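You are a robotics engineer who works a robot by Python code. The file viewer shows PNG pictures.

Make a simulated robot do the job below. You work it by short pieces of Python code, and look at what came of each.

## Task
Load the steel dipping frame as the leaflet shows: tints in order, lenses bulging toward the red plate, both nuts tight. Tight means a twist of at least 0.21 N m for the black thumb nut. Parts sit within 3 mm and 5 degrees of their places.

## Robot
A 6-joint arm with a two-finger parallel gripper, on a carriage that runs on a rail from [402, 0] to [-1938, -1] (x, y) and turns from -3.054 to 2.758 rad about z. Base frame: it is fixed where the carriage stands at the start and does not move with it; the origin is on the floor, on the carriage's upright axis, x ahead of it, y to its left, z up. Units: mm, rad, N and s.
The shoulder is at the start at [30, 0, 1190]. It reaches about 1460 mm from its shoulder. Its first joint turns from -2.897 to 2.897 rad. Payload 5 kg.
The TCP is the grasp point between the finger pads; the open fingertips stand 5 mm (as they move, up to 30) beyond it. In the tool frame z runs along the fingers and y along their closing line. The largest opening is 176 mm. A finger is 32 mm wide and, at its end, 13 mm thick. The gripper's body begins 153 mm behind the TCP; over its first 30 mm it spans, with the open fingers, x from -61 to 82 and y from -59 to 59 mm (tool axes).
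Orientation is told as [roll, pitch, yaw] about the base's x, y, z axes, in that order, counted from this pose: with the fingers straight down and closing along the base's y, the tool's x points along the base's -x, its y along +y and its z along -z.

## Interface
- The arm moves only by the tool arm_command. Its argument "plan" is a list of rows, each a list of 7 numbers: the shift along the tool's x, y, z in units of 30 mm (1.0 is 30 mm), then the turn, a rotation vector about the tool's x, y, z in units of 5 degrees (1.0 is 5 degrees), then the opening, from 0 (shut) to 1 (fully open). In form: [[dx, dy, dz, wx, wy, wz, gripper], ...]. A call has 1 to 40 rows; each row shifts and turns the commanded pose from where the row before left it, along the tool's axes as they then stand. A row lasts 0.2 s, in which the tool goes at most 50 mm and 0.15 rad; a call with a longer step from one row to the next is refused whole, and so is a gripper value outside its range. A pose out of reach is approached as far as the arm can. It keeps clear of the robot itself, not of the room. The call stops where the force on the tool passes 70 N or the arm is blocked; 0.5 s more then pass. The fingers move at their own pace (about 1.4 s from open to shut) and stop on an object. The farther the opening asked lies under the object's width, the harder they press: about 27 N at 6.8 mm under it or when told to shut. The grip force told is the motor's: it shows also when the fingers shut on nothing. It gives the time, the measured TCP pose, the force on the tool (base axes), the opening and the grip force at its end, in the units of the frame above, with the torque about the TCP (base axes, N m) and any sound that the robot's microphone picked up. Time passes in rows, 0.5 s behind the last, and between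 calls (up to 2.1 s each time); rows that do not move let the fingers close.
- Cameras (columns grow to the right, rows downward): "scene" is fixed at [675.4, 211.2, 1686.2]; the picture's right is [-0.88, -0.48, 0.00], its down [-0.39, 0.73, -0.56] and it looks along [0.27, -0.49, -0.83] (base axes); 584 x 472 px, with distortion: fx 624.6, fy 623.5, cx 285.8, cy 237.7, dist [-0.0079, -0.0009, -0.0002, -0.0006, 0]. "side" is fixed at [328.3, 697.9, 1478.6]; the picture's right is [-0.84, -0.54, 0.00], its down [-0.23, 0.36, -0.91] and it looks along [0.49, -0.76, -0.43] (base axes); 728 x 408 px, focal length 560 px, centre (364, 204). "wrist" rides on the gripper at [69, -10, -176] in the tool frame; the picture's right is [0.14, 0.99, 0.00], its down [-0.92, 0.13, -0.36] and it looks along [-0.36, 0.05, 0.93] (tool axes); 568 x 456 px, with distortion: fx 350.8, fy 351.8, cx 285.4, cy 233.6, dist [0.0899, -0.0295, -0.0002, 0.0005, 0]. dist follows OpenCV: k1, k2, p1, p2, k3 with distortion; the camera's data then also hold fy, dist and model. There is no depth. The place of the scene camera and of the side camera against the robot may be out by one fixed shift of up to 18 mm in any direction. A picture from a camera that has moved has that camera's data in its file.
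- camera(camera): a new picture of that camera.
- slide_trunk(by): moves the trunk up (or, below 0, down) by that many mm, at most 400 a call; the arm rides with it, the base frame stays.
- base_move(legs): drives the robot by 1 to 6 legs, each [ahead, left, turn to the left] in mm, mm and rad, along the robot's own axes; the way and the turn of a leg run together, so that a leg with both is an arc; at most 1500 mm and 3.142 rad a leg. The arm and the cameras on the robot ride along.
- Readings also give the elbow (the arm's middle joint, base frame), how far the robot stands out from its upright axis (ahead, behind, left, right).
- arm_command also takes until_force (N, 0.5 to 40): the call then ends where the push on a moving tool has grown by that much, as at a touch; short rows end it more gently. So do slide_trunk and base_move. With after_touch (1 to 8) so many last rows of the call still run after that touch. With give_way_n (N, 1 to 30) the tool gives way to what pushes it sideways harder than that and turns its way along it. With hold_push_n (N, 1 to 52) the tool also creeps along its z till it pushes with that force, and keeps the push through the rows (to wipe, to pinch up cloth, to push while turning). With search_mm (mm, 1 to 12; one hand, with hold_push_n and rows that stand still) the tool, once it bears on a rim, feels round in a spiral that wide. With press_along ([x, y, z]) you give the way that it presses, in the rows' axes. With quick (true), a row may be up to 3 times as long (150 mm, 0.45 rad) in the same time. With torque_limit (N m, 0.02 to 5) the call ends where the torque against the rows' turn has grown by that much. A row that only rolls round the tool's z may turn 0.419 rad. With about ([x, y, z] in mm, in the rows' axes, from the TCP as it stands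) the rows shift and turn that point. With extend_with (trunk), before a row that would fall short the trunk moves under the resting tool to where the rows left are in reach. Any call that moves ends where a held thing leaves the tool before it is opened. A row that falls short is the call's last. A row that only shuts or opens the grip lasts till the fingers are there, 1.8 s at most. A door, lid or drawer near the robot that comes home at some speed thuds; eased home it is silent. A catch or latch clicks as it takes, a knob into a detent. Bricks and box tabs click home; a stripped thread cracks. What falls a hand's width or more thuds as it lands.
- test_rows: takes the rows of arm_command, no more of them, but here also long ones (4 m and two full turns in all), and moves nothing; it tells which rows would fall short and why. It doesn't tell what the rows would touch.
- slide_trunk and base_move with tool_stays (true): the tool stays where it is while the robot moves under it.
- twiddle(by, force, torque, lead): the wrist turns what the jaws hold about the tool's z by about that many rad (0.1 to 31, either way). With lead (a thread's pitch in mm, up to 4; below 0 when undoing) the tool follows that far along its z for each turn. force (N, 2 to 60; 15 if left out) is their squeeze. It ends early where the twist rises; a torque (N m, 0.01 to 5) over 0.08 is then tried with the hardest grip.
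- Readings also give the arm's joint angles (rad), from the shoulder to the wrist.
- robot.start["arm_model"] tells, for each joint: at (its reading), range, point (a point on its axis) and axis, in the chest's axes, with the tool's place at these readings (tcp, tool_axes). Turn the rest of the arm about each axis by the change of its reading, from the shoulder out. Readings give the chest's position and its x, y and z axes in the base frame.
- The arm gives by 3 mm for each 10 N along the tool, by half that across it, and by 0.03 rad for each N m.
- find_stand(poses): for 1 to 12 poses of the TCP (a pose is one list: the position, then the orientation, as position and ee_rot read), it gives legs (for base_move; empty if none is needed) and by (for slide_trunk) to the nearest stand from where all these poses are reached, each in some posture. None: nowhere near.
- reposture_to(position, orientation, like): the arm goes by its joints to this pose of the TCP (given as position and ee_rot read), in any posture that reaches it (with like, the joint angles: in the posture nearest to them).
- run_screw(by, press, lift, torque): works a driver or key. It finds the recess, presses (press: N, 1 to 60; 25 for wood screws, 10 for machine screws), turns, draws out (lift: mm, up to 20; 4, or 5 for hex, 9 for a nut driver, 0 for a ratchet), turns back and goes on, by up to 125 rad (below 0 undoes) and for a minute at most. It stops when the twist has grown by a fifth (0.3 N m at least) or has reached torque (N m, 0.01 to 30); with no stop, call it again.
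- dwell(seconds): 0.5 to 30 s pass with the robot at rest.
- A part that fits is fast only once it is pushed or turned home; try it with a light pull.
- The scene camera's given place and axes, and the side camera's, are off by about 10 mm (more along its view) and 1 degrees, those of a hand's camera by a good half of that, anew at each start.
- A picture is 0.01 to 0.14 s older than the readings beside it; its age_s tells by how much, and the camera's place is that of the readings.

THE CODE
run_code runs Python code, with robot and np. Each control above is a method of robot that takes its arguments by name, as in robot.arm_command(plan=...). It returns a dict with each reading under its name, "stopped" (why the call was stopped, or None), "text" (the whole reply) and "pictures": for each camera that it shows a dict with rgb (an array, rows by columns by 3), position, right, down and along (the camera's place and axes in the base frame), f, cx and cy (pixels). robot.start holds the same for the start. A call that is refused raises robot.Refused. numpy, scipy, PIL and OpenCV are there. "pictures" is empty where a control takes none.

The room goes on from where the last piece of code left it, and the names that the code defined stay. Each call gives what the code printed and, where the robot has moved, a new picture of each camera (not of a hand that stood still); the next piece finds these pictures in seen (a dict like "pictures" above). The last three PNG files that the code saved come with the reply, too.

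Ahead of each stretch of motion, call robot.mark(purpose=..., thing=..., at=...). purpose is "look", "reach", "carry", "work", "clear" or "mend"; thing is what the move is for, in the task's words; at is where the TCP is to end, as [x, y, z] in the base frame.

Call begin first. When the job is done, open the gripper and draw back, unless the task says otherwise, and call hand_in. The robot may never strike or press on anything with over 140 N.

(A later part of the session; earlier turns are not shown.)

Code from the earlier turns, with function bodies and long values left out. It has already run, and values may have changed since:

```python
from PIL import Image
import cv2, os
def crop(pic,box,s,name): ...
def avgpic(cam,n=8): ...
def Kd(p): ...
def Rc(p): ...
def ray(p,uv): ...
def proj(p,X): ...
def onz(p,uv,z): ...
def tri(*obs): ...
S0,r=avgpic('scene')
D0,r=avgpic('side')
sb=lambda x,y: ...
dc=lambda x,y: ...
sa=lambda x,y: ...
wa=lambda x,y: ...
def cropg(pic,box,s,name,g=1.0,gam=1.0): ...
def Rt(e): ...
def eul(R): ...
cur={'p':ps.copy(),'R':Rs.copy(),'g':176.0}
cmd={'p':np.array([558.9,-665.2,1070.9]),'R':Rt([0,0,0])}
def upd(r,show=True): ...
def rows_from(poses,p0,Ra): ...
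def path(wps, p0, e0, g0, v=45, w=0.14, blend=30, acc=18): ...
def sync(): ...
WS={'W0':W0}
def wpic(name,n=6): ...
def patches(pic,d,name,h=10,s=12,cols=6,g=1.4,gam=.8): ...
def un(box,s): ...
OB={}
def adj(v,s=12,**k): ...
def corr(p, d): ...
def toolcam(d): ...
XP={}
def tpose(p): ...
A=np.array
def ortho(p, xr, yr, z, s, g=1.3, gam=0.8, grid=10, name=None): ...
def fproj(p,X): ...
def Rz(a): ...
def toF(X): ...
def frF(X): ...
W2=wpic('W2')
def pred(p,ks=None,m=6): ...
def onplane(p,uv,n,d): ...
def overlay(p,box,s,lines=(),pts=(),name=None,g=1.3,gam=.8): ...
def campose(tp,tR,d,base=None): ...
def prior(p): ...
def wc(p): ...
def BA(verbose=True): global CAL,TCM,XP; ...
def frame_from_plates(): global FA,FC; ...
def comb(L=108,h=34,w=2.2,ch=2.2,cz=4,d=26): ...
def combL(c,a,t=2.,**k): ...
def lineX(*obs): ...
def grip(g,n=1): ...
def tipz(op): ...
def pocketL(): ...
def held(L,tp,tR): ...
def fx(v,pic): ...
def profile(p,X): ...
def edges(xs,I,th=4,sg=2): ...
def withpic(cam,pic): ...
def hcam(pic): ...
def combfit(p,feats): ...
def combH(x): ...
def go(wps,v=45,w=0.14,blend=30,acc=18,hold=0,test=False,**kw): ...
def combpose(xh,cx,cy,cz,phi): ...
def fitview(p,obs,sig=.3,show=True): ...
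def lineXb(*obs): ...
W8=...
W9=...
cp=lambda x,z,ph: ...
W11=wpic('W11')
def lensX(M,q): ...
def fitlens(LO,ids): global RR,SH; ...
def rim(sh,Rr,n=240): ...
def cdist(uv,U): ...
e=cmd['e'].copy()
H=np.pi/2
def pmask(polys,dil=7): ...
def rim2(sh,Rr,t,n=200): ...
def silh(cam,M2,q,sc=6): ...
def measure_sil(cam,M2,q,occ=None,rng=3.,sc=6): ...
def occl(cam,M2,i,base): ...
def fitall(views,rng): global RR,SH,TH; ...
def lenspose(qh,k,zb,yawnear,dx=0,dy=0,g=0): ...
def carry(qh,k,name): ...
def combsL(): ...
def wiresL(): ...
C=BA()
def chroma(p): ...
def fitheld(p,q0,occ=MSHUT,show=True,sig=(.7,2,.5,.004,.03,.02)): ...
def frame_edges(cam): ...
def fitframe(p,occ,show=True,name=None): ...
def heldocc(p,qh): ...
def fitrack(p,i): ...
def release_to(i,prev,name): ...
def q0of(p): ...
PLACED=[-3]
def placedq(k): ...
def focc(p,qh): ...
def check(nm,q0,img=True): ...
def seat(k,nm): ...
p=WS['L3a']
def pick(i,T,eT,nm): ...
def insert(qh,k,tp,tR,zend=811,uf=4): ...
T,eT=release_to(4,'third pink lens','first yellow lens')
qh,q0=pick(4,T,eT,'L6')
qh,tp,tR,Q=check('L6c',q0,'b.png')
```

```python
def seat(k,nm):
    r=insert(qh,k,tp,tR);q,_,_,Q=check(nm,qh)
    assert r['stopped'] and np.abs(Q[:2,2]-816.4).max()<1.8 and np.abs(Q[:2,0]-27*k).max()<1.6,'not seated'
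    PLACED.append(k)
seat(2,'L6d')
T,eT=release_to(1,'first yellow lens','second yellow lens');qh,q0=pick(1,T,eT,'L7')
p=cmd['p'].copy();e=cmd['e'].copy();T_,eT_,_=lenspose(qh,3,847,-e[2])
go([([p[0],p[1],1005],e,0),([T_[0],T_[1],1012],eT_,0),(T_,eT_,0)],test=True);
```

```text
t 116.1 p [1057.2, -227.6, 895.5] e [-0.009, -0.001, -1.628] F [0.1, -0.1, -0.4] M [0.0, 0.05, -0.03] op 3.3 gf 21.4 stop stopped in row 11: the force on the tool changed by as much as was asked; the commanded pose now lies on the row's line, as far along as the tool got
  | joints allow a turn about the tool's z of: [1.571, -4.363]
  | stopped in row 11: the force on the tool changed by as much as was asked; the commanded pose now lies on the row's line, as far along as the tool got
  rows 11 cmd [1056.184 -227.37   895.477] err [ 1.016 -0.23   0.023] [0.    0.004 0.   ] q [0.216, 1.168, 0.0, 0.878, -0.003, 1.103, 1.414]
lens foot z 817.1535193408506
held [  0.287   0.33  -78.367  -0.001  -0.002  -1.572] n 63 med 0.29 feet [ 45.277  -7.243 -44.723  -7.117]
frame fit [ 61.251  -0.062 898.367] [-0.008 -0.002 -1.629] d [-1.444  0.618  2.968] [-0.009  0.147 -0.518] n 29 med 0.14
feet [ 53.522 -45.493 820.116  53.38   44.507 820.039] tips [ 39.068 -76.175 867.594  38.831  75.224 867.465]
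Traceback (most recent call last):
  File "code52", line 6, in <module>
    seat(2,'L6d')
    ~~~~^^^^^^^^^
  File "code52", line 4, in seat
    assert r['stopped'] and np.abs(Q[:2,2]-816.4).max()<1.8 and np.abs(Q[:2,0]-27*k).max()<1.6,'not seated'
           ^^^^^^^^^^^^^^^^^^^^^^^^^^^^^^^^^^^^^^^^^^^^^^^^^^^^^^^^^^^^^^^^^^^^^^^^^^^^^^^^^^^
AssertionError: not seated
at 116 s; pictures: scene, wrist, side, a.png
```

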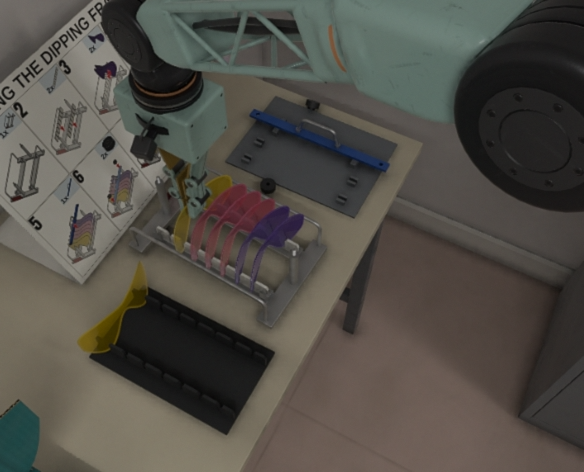

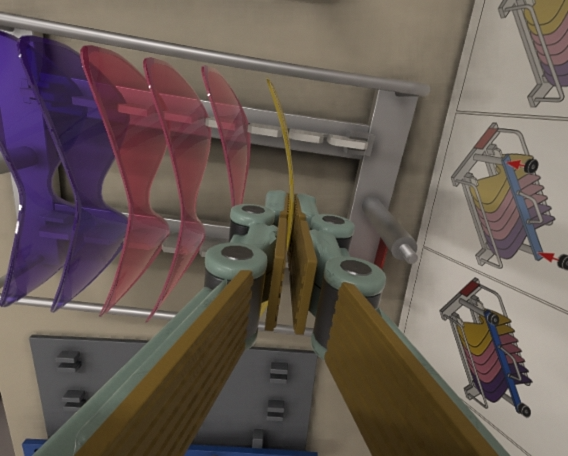

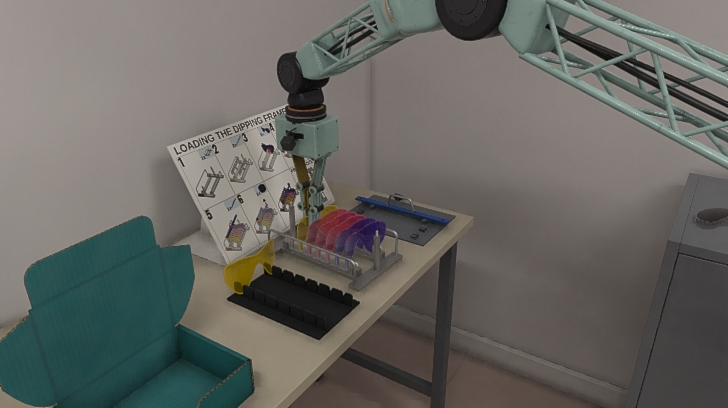

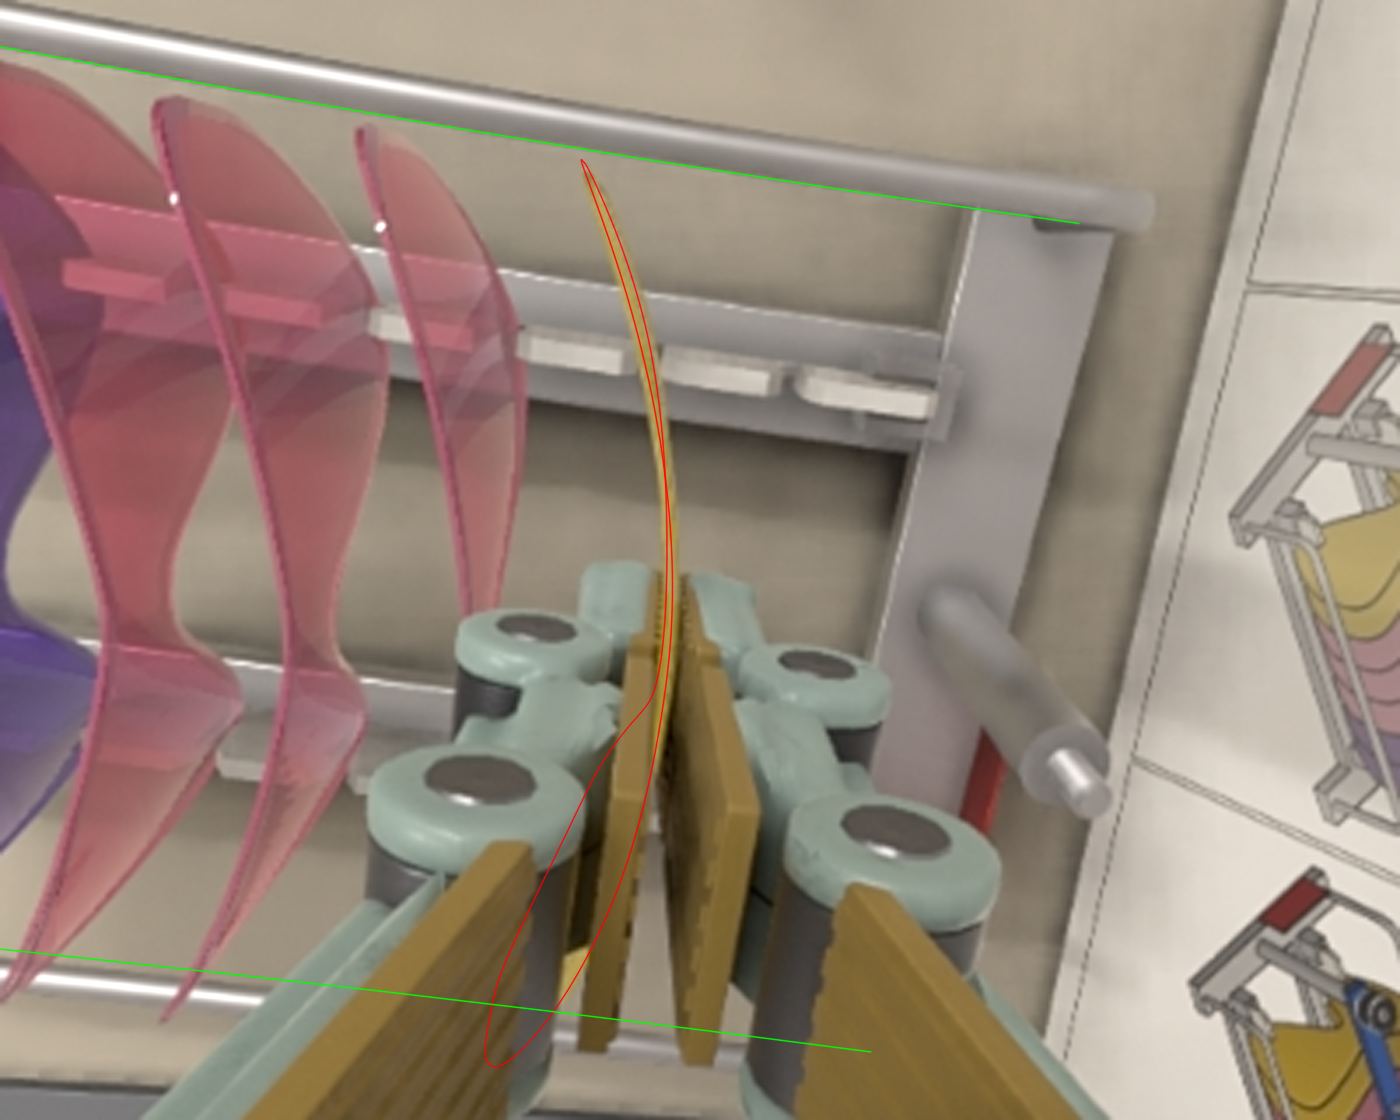

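```python
PLACED.append(2)
T,eT=release_to(1,'first yellow lens','second yellow lens');qh,q0=pick(1,T,eT,'L7')
p=cmd['p'].copy();e=cmd['e'].copy();T_,eT_,_=lenspose(qh,3,847,-e[2])
go([([p[0],p[1],1005],e,0),([T_[0],T_[1],1012],eT_,0),(T_,eT_,0)],test=True);
```

```text
t 116.6 p [1057.2, -227.6, 895.5] e [-0.009, -0.001, -1.628] F [0.4, 0.2, 0.0] M [0.01, 0.02, -0.01] op 12.8 gf 0.1 stop None
  | mean force: [0.03, -0.25, 0.13]
  | joints allow a turn about the tool's z of: [1.571, -4.363]
t 119.3 p [1046.1, -29.3, 921.9] e [-0.003, -0.003, -1.572] F [0.1, -0.6, 0.0] M [0.03, -0.01, -0.03] op 16.0 gf 0.1 stop None
  | joints allow a turn about the tool's z of: [1.396, -4.538]
  rows 12 cmd [1046.6  -29.4  922. ] err [-0.5  0.1 -0.1] [-0.003  0.003 -0.003] q [0.028, 1.073, 0.0, 1.045, -0.003, 1.026, 1.546]
rack lens 1 [1045.818  -30.58   810.496    0.001    0.032    0.008] d [-0.182 -1.18   0.196  0.001  0.012  0.006] n 158 med 0.18
top - tcp [  1.446  -1.126 -36.84 ]
G [1045.819  -29.952  888.   ]
t 120.4 p [1045.8, -31.1, 886.0] e [-0.005, -0.002, -1.572] F [0.4, 0.3, -0.6] M [-0.04, 0.03, -0.03] op 16.0 gf 0.1 stop None
  | joints allow a turn about the tool's z of: [1.396, -4.538]
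  rows 4 cmd [1045.819  -29.952  888.   ] err [-0.019 -1.148 -2.   ] [-0.002  0.005 -0.003] q [0.028, 1.103, 0.0, 1.054, -0.003, 0.99, 1.545]
t 121.2 p [1045.8, -31.1, 886.2] e [-0.004, -0.001, -1.564] F [0.4, -0.4, 0.4] M [-0.01, -0.02, -0.01] op 3.3 gf 21.5 stop None
  | mean force: [0.06, 0.14, -0.15]
  | joints allow a turn about the tool's z of: [1.396, -4.538]
held [  0.452  -0.276 -77.281   0.001  -0.011   1.57 ] n 83 med 0.19 feet [-44.539   7.286  45.461   7.181]
29 every row is in reach
at 121 s; pictures: scene, wrist, side
```

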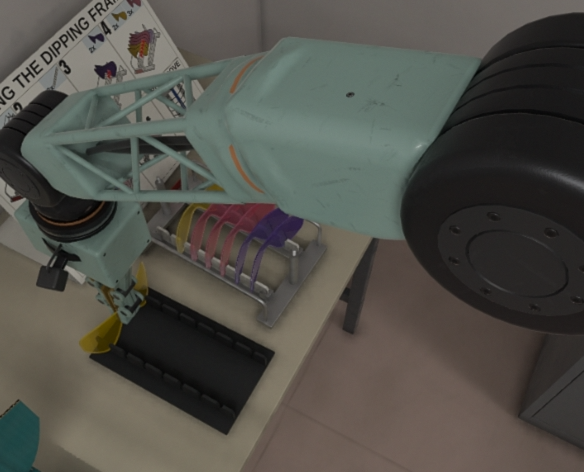

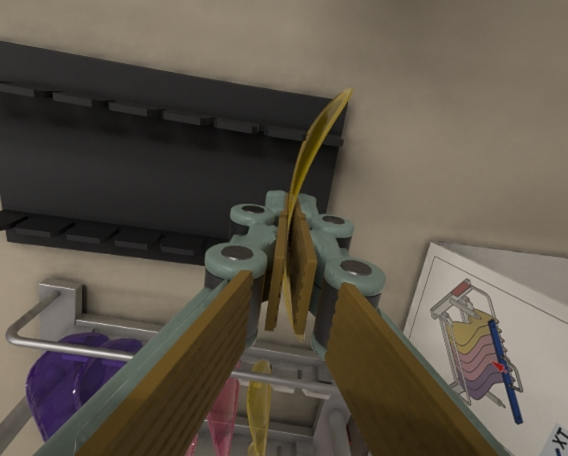

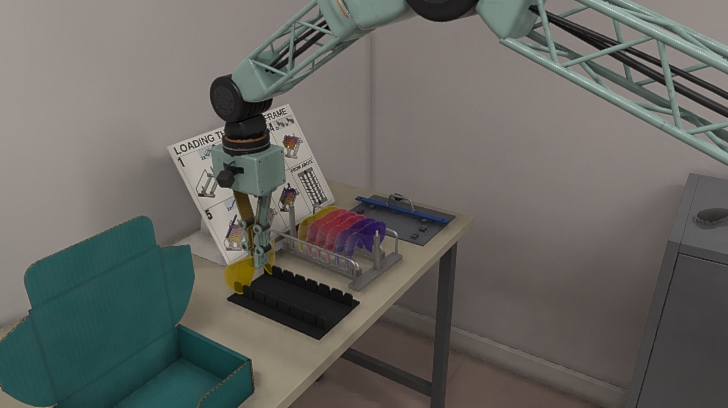

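```python
carry(A([.4,-.6,-77.3,0,0,H]),3,'second yellow lens')
qh,tp,tR,Q=check('L7c',q0,'b.png')
p=WS['L7c'];p.pop('fit');OB['L7c']=pred(p,['postF','plFLin','nut1','leafBL','pFLbr','plFRin'],m=2);patches(p,OB['L7c'],'a.png',h=12,s=10);
```

```text
t 127.4 p [1082.6, -229.8, 924.0] e [0.002, 0.003, 1.507] F [0.0, -0.1, -0.2] M [0.02, -0.02, -0.01] op 3.3 gf 21.3 stop None
  | joints allow a turn about the tool's z of: [4.712, -1.222]
  rows 30 cmd [1082.629 -229.109  924.3  ] err [-0.029 -0.691 -0.3  ] [-0.003  0.002 -0.002] q [0.213, 1.201, 0.0, 0.733, -0.002, 1.21, -1.717]
held [  0.268  -0.951 -77.184   0.      0.002   1.569] n 83 med 0.13 feet [-44.717   6.648  45.283   6.47 ]
frame fit [ 86.881  -0.12  924.748] [0.003 0.002 1.505] d [-0.471  0.94   0.492] [ 0.135  0.215 -0.859] n 17 med 0.22
feet [ 79.814 -44.929 847.645  80.359  45.069 847.491] tips [ 64.68  -75.457 895.01   65.596  75.94  894.751]
at 127 s; pictures: scene, wrist, side, b.png, a.png
```

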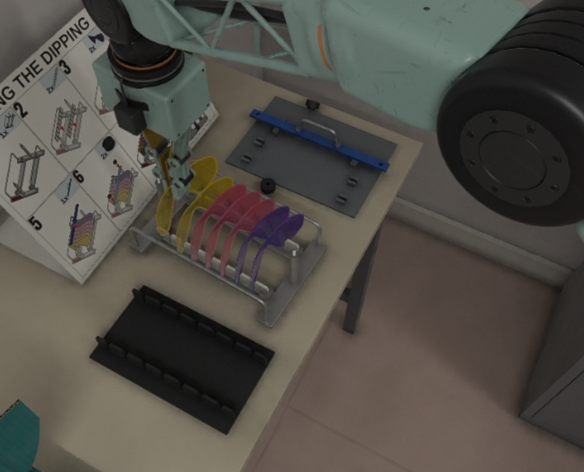

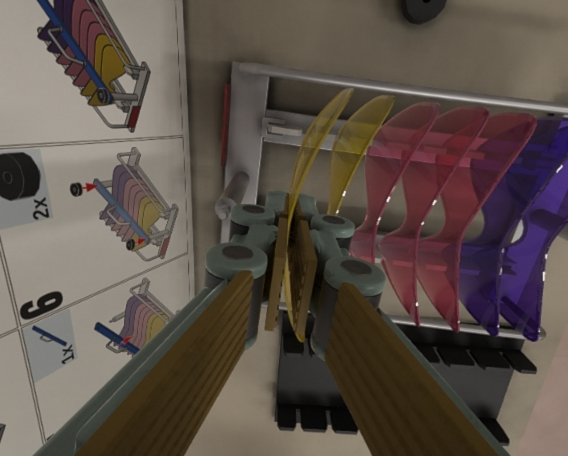

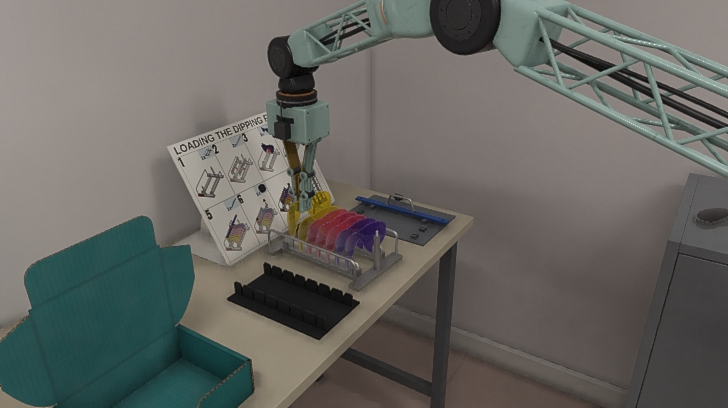

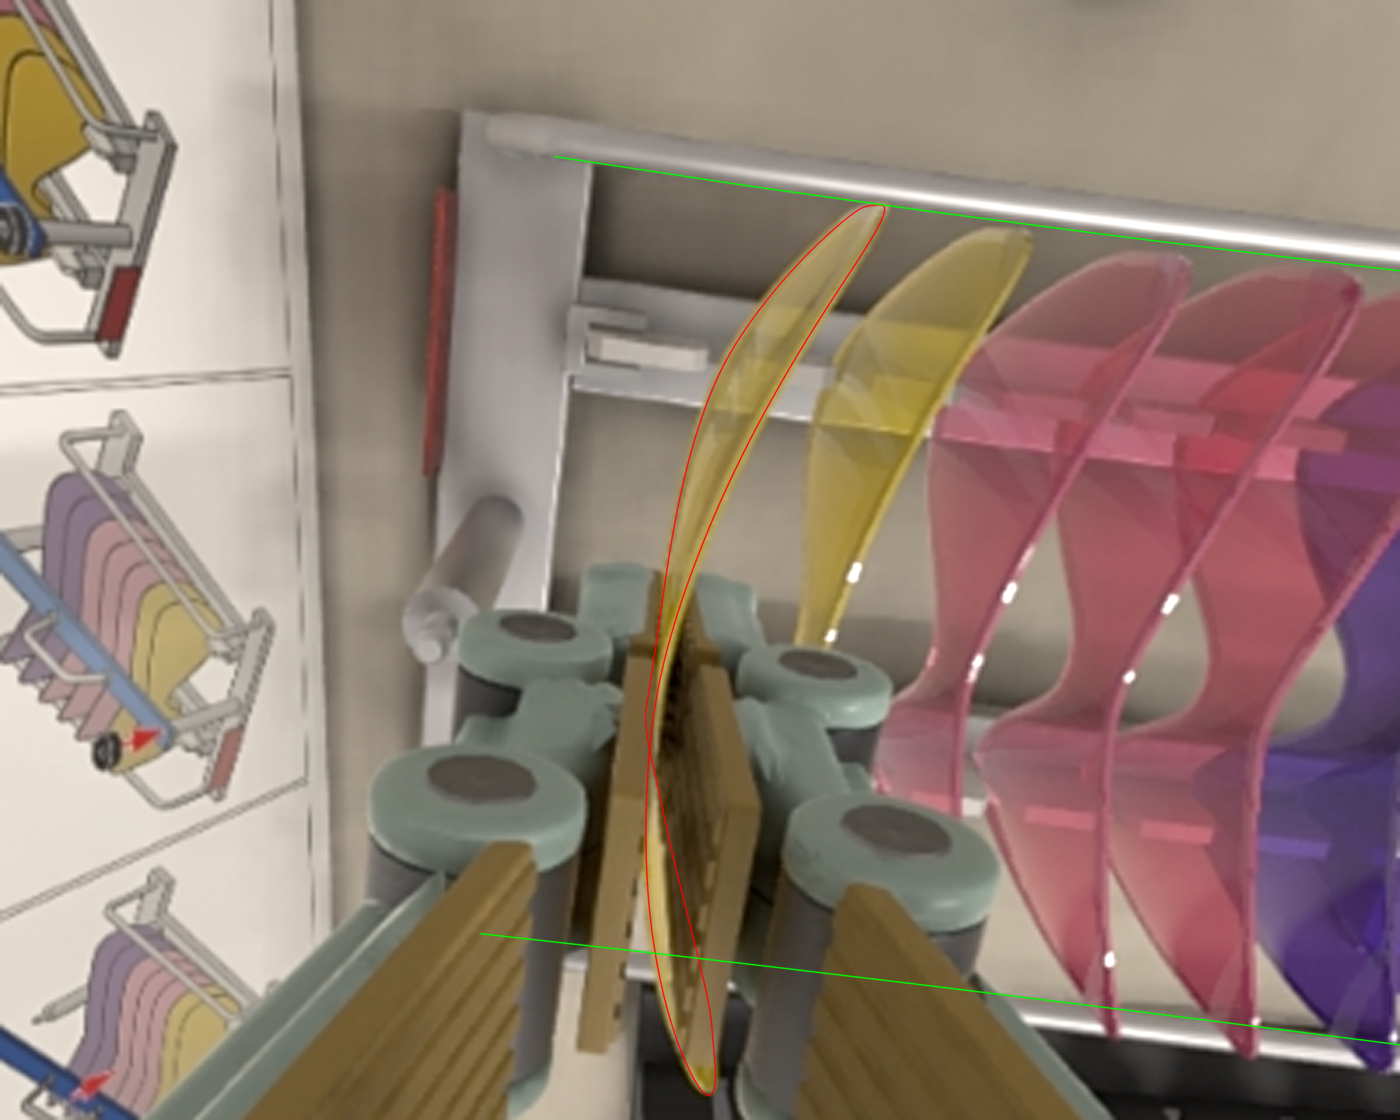

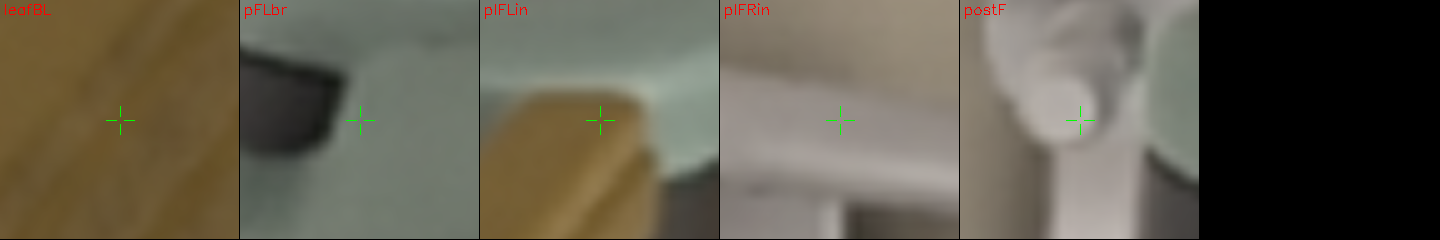

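```python
OB['L7c']={'postF':OB['L7c']['postF']};adj('L7c',10,postF=(-18,-12));ob7=OB.pop('L7c')
r=insert(qh,3,tp,tR);q,_,_,Q=check('L7d',qh)
def ortho2(p,c,z,h=16,s=14,g=1.5): 
    t=ortho(p,(c[0]-h,c[0]+h),(c[1]-h,c[1]+h),z,s,g)[:2*h*s,:2*h*s].copy();m=h*s
    for a in range(-h,h+1,2):
        cv2.line(t,(m+a*s,m-3),(m+a*s,m+3),(0,255,0),1);cv2.line(t,(m-3,m+a*s),(m+3,m+a*s),(0,255,0),1)
    return t
zt=XP['holeN'][2];print(XP['holeN'],XP['holeF'],XP['hN'],XP['hF'])
Image.fromarray(np.vstack([np.hstack([ortho2(c,XP[k],zt) for c in(C['W1'],wc(WS['L6c']),C['S'])]) for k in('holeN','holeF')])).save('b.png')
Image.fromarray(np.vstack([np.hstack([cropg(W2,(20,195,85,260),7,None,2.,.7),cropg(W8,(80,215,145,280),7,None,2.,.7),cropg(W9,(65,228,130,293),7,None,2.,.7)]),np.hstack([cropg(S0,(280,72,345,137),7,None,2.,.7),cropg(W9,(388,240,453,305),7,None,2.,.7),cropg(D0,(330,195,395,260),7,None,1.6,.7)]),np.hstack([cropg(WS['L7c'],(0,143,65,208),7,None,1.5,.7),cropg(WS['L7c'],(45,157,110,222),7,None,1.5,.7),cropg(W11,(108,175,173,240),7,None,2,.7)])])).save('c.png')
```

```text
t 130.2 p [1082.3, -228.4, 893.5] e [0.003, 0.0, 1.514] F [-0.2, 1.4, 0.2] M [-0.01, 0.01, 0.01] op 3.3 gf 21.6 stop stopped in row 11: the force on the tool changed by as much as was asked; the commanded pose now lies on the row's line, as far along as the tool got
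  | joints allow a turn about the tool's z of: [4.712, -1.222]
  | stopped in row 11: the force on the tool changed by as much as was asked; the commanded pose now lies on the row's line, as far along as the tool got
  rows 11 cmd [1083.162 -229.205  893.483] err [-0.862  0.805  0.017] [-0.     0.001  0.   ] q [0.213, 1.227, 0.0, 0.742, 0.0, 1.175, -1.726]
lens foot z 816.3164048758663
held [  0.298  -0.779 -77.31    0.     -0.001   1.569] n 84 med 0.12 feet [-44.688   6.815  45.312   6.647]
frame fit [ 87.017   0.039 893.36 ] [0.002 0.    1.514] d [-0.823  0.072  0.181] [ 0.016  0.079 -0.317] n 13 med 0.20
feet [ 80.217 -44.713 816.097  79.975  45.286 816.053] tips [ 65.476 -75.43  863.464  65.069  75.969 863.391]
[ 841.497 -494.047  820.797] [1093.223 -493.55   820.704] [ 927.19  -494.034  826.056] [1006.958 -493.883  826.064]
at 130 s; pictures: scene, wrist, side, a.png, b.png, c.png
```

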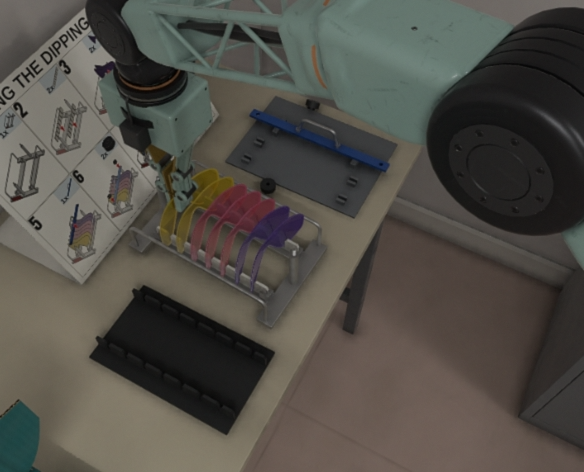

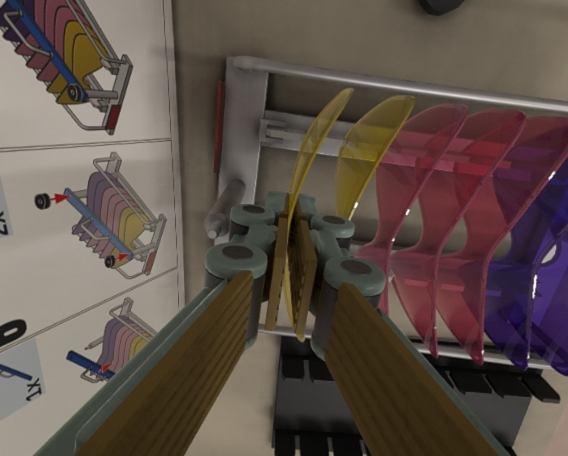

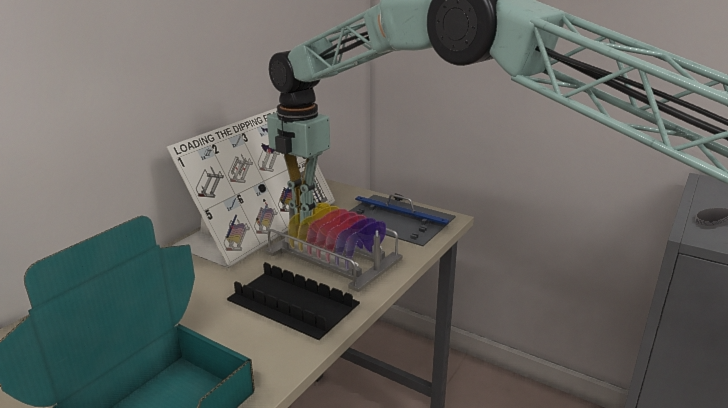

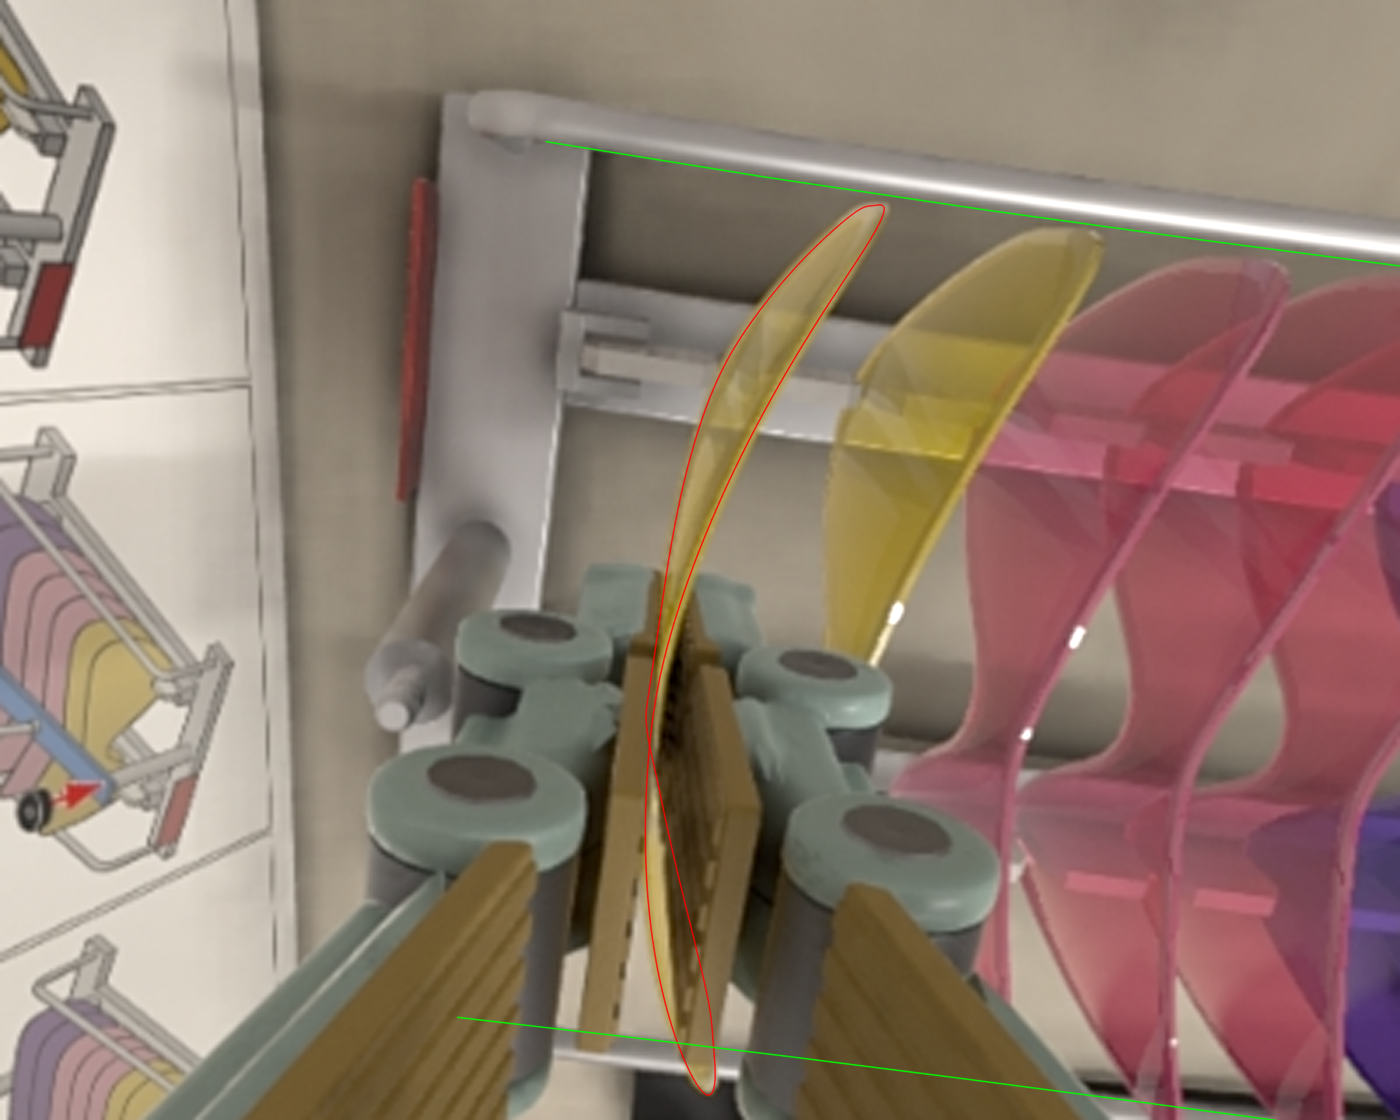

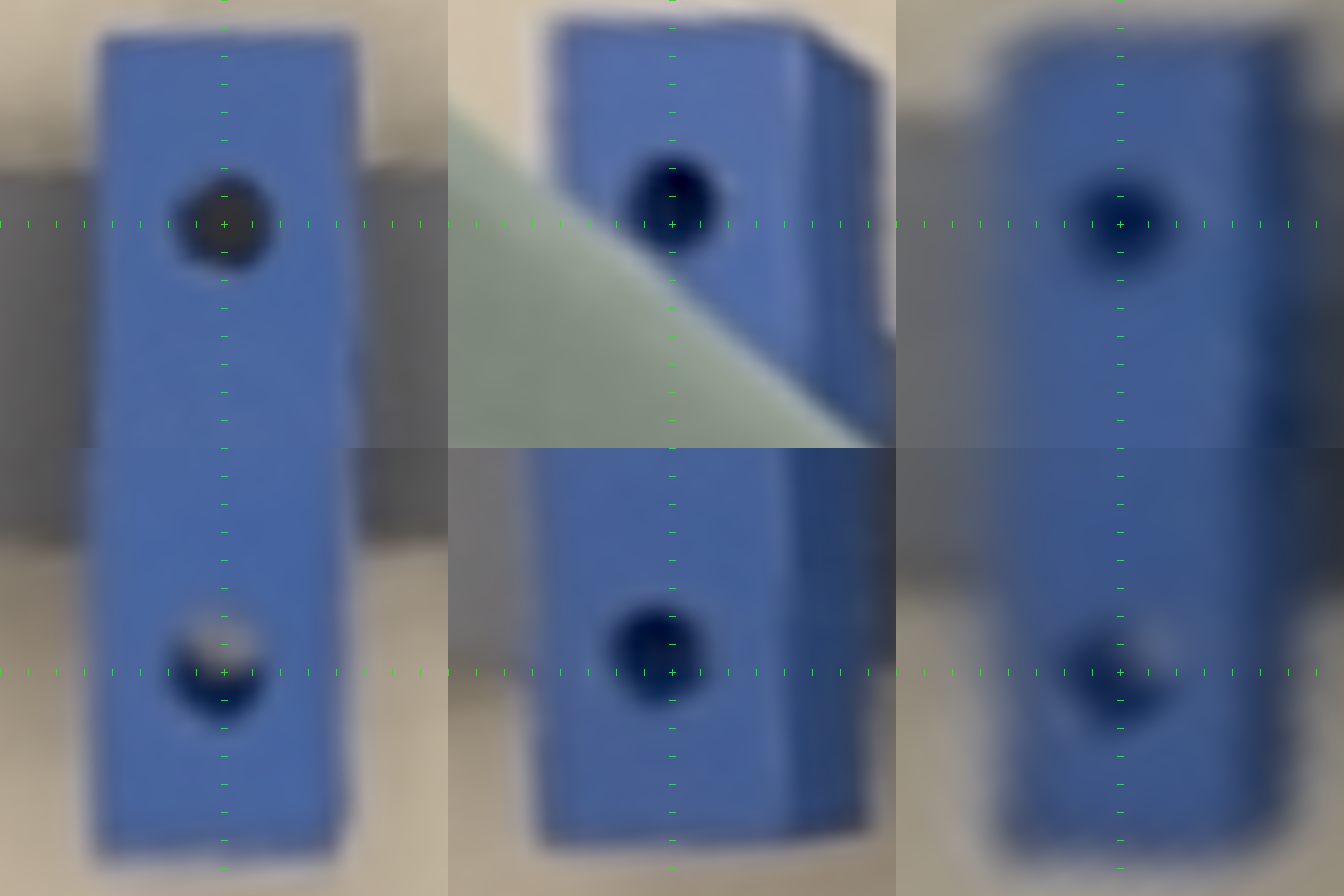

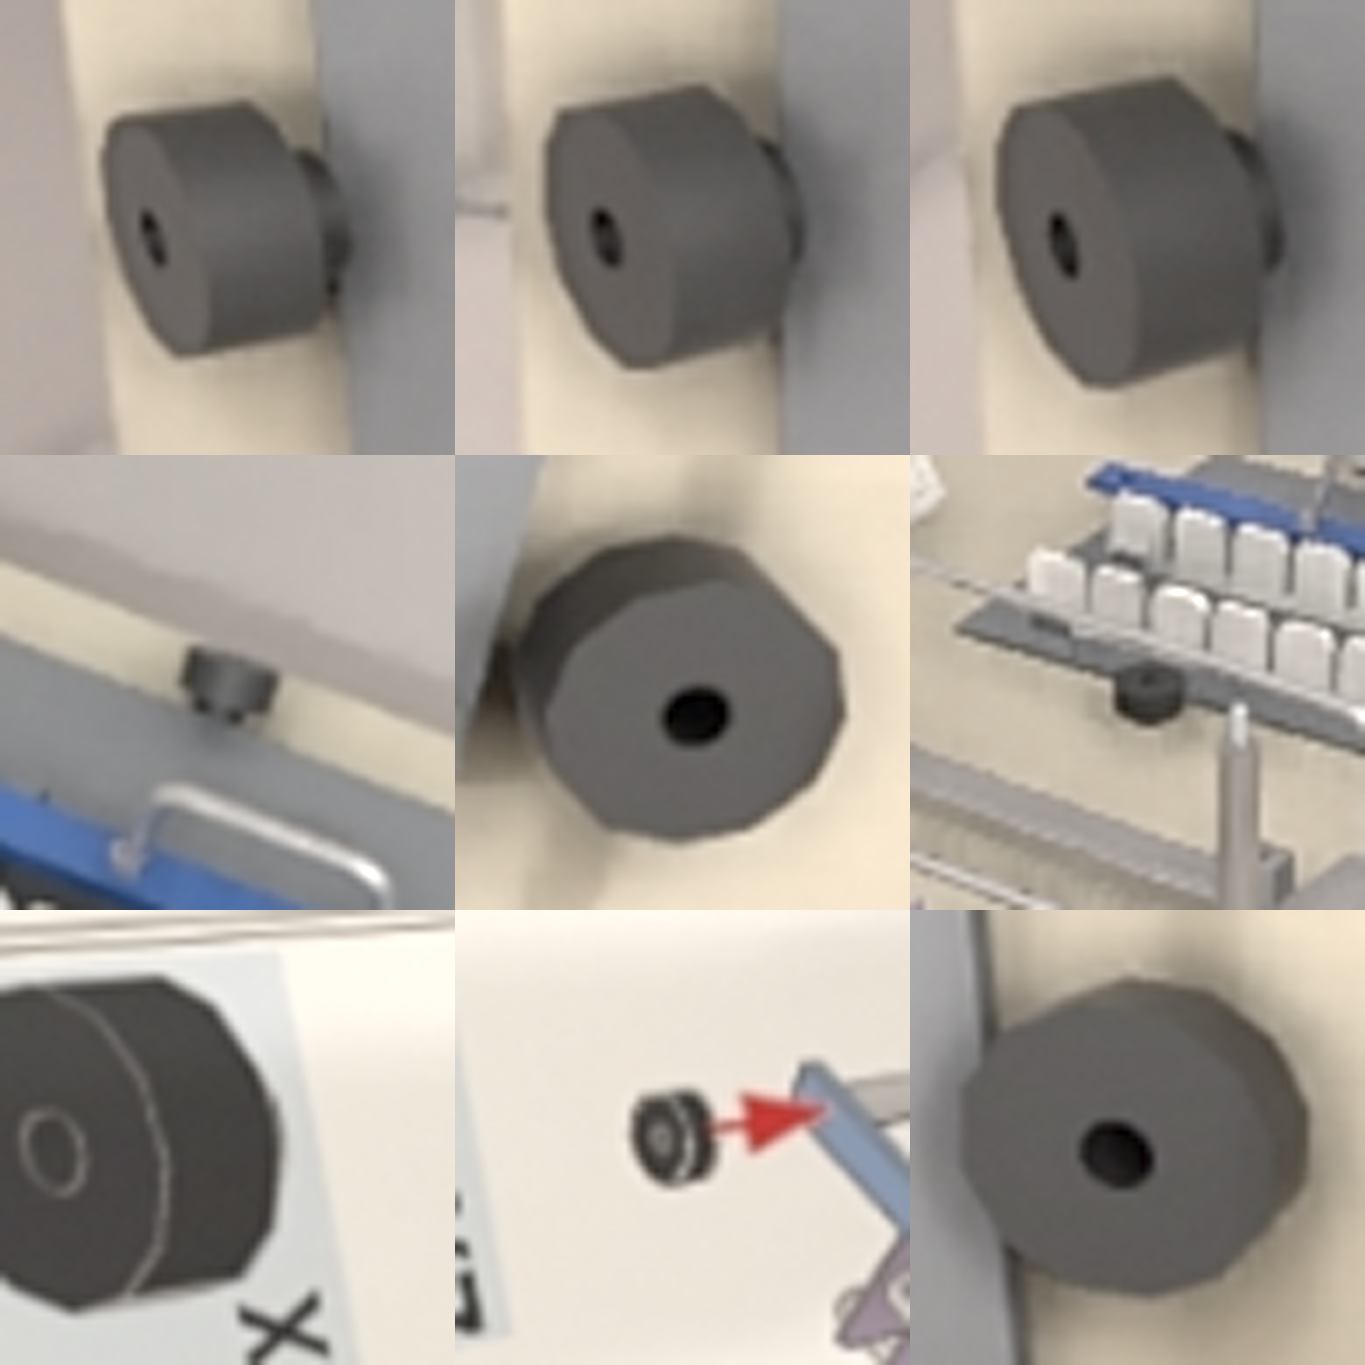

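```python
PLACED.append(3)
p=cmd['p'].copy();e=cmd['e'].copy();robot.mark(purpose='clear',thing='second yellow lens',at=[float(p[0]),float(p[1]),950.])
grip(8.5);assert cur['r']['opening']>7
robot.mark(purpose='reach',thing='blue bar',at=[967.3,-493.9,873])
go([([p[0],p[1],925],e,8.5),([p[0],p[1],962],e+[0,0,-.03],8.5),([1050,-300,962],[0,0,1.1],22),([967.3,-493.9,950],[0,0,.002],22),([967.3,-493.9,925],[0,0,.002],22)],v=40,w=.145,acc=12,blend=[2,20,10,12],hold=1)
B1=wpic('B1');SB,_=avgpic('scene');DB,_=avgpic('side')
OB['B1']=pred(B1,['holeN','holeF','hN','hF','nut1','matFR','matFL','frNR','plNRin','leafBR','matNL','matNR','bl1','bl2'],m=2);patches(B1,OB['B1'],'a.png',h=12,s=10)
def shift(a,b,u,h=9):
    x,y=int(u[0]+.5),int(u[1]+.5);A_=a['frgb'].mean(2).astype(np.float32)[y-h:y+h+1,x-h:x+h+1];B_=b['frgb'].mean(2).astype(np.float32)[y-h:y+h+1,x-h:x+h+1]
    try:cc,W=cv2.findTransformECC(A_,B_,np.eye(2,3,dtype=np.float32),cv2.MOTION_TRANSLATION,(3,100,1e-6),None,1);return np.round(W[:,2],2),round(cc,3)
    except Exception as ex:return None
for k in('frNL','frNR','plFLin','postN','rkNL','rkNR','matNL','leafBL'):print(k,shift(S0,SB,OB['S'][k]))
```

```text
t 131.0 p [1082.6, -228.8, 893.5] e [0.003, 0.0, 1.514] F [-1.0, 0.4, 1.2] M [-0.02, 0.02, -0.02] op 7.8 gf 0.1 stop None
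  | mean force: [-0.23, -0.12, 0.16]
  | joints allow a turn about the tool's z of: [4.712, -1.222]
t 134.8 p [967.0, -493.4, 925.2] e [-0.001, -0.002, -0.001] F [-0.9, -0.6, -0.8] M [-0.01, 0.01, 0.01] op 21.5 gf 0.1 stop None
  | joints allow a turn about the tool's z of: [3.491, -2.443]
  rows 17 cmd [ 967.3 -493.9  925. ] err [-0.3  0.5  0.2] [-0.001 -0.002 -0.003] q [0.485, 1.152, 0.0, 0.848, 0.0, 1.138, -0.485]
frNL (array([0.08, 0.  ], dtype=float32), 0.975)
frNR (array([-0.37,  0.87], dtype=float32), 0.882)
plFLin (array([ 0.11, -0.05], dtype=float32), 0.975)
postN (array([0.03, 0.14], dtype=float32), 0.67)
rkNL (array([-0.01, -0.  ], dtype=float32), 1.0)
rkNR (array([-0.03,  0.05], dtype=float32), 0.999)
matNL (array([ 0.02, -0.01], dtype=float32), 0.999)
leafBL (array([ 0.05, -0.02], dtype=float32), 0.997)
at 135 s; pictures: scene, wrist, side, a.png
```

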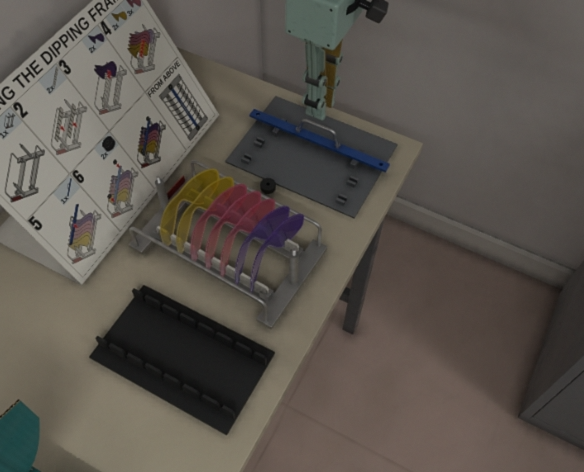

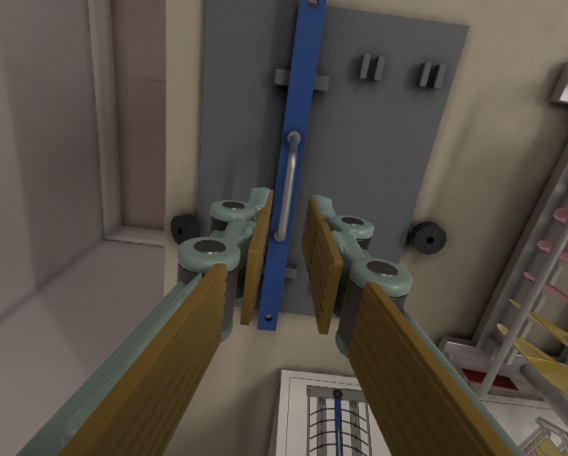

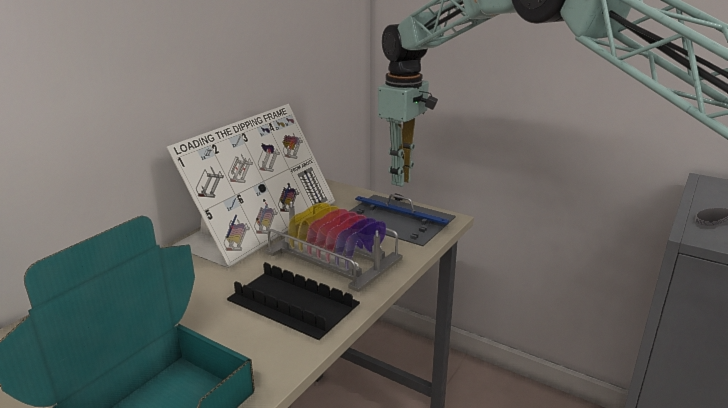

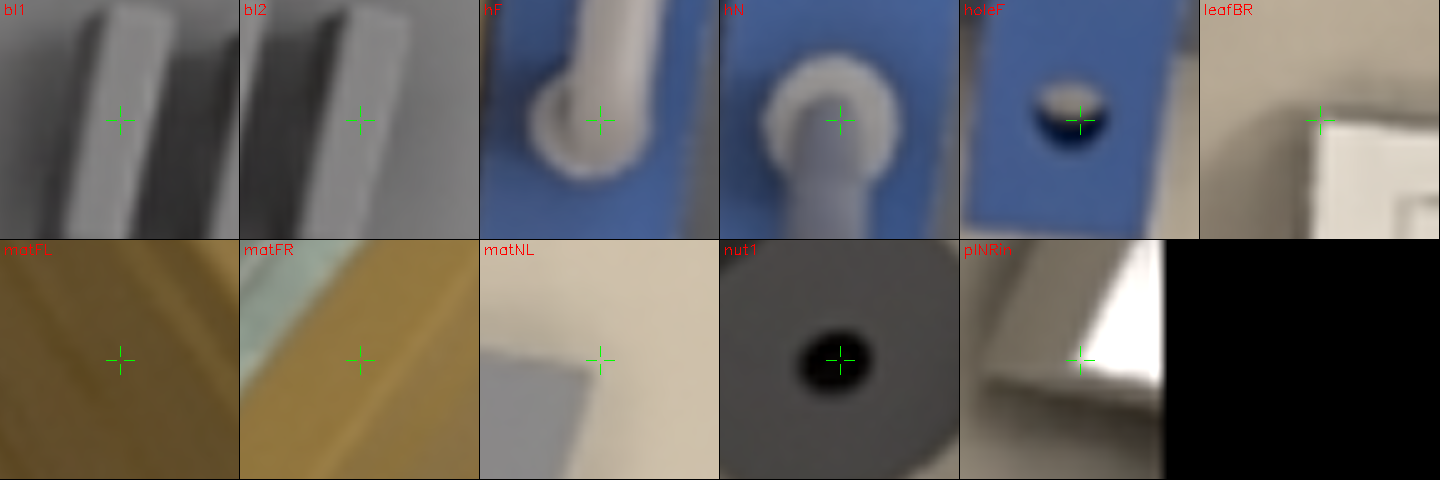

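```python
for k in('matFL','matFR','bl1','bl2'):OB['B1'].pop(k)
adj('B1',10,hF=(-11,1),hN=(-8,3),holeF=(-9,-4),leafBR=(-4,-1),matNL=(-3,10),nut1=(-5,2),plNRin=(-8,14))
XP['plFLout']=frF([139.3,85.2,809.2]);XP['plFRout']=frF([139.3,-85.2,809.2])
sel={'L2c':['postN','postF','frNR','plFRin','plFRout'],'L3c':['postN','postF','plFLin','plFLout','frNL','leafBL'],'L4c':['postN','postF','matNL','holeF'],'L5c':['postN','postF','plFLin','plFLout','leafBL'],'L6c':['postF','matNL','holeN','holeF'],'L7d':['postF','plFRout'],'W15':['postN','plFLin'],'L6d':['postF','matNL']}
tl=[]
for v,ks in sel.items():
    WS[v].pop('fit',None);o=pred(WS[v],ks,m=2);OB[v]={k:o[k] for k in ks if k in o}
    for k in OB[v]:tl.append(patches(WS[v],{v+' '+k:OB[v][k]},None,h=12,s=10,cols=1))
while len(tl)%6:tl.append(tl[0]*0)
Image.fromarray(np.vstack([np.hstack(tl[i:i+6]) for i in range(0,len(tl),6)])).save('a.png')
```

```text
at 135 s; pictures: a.png
```

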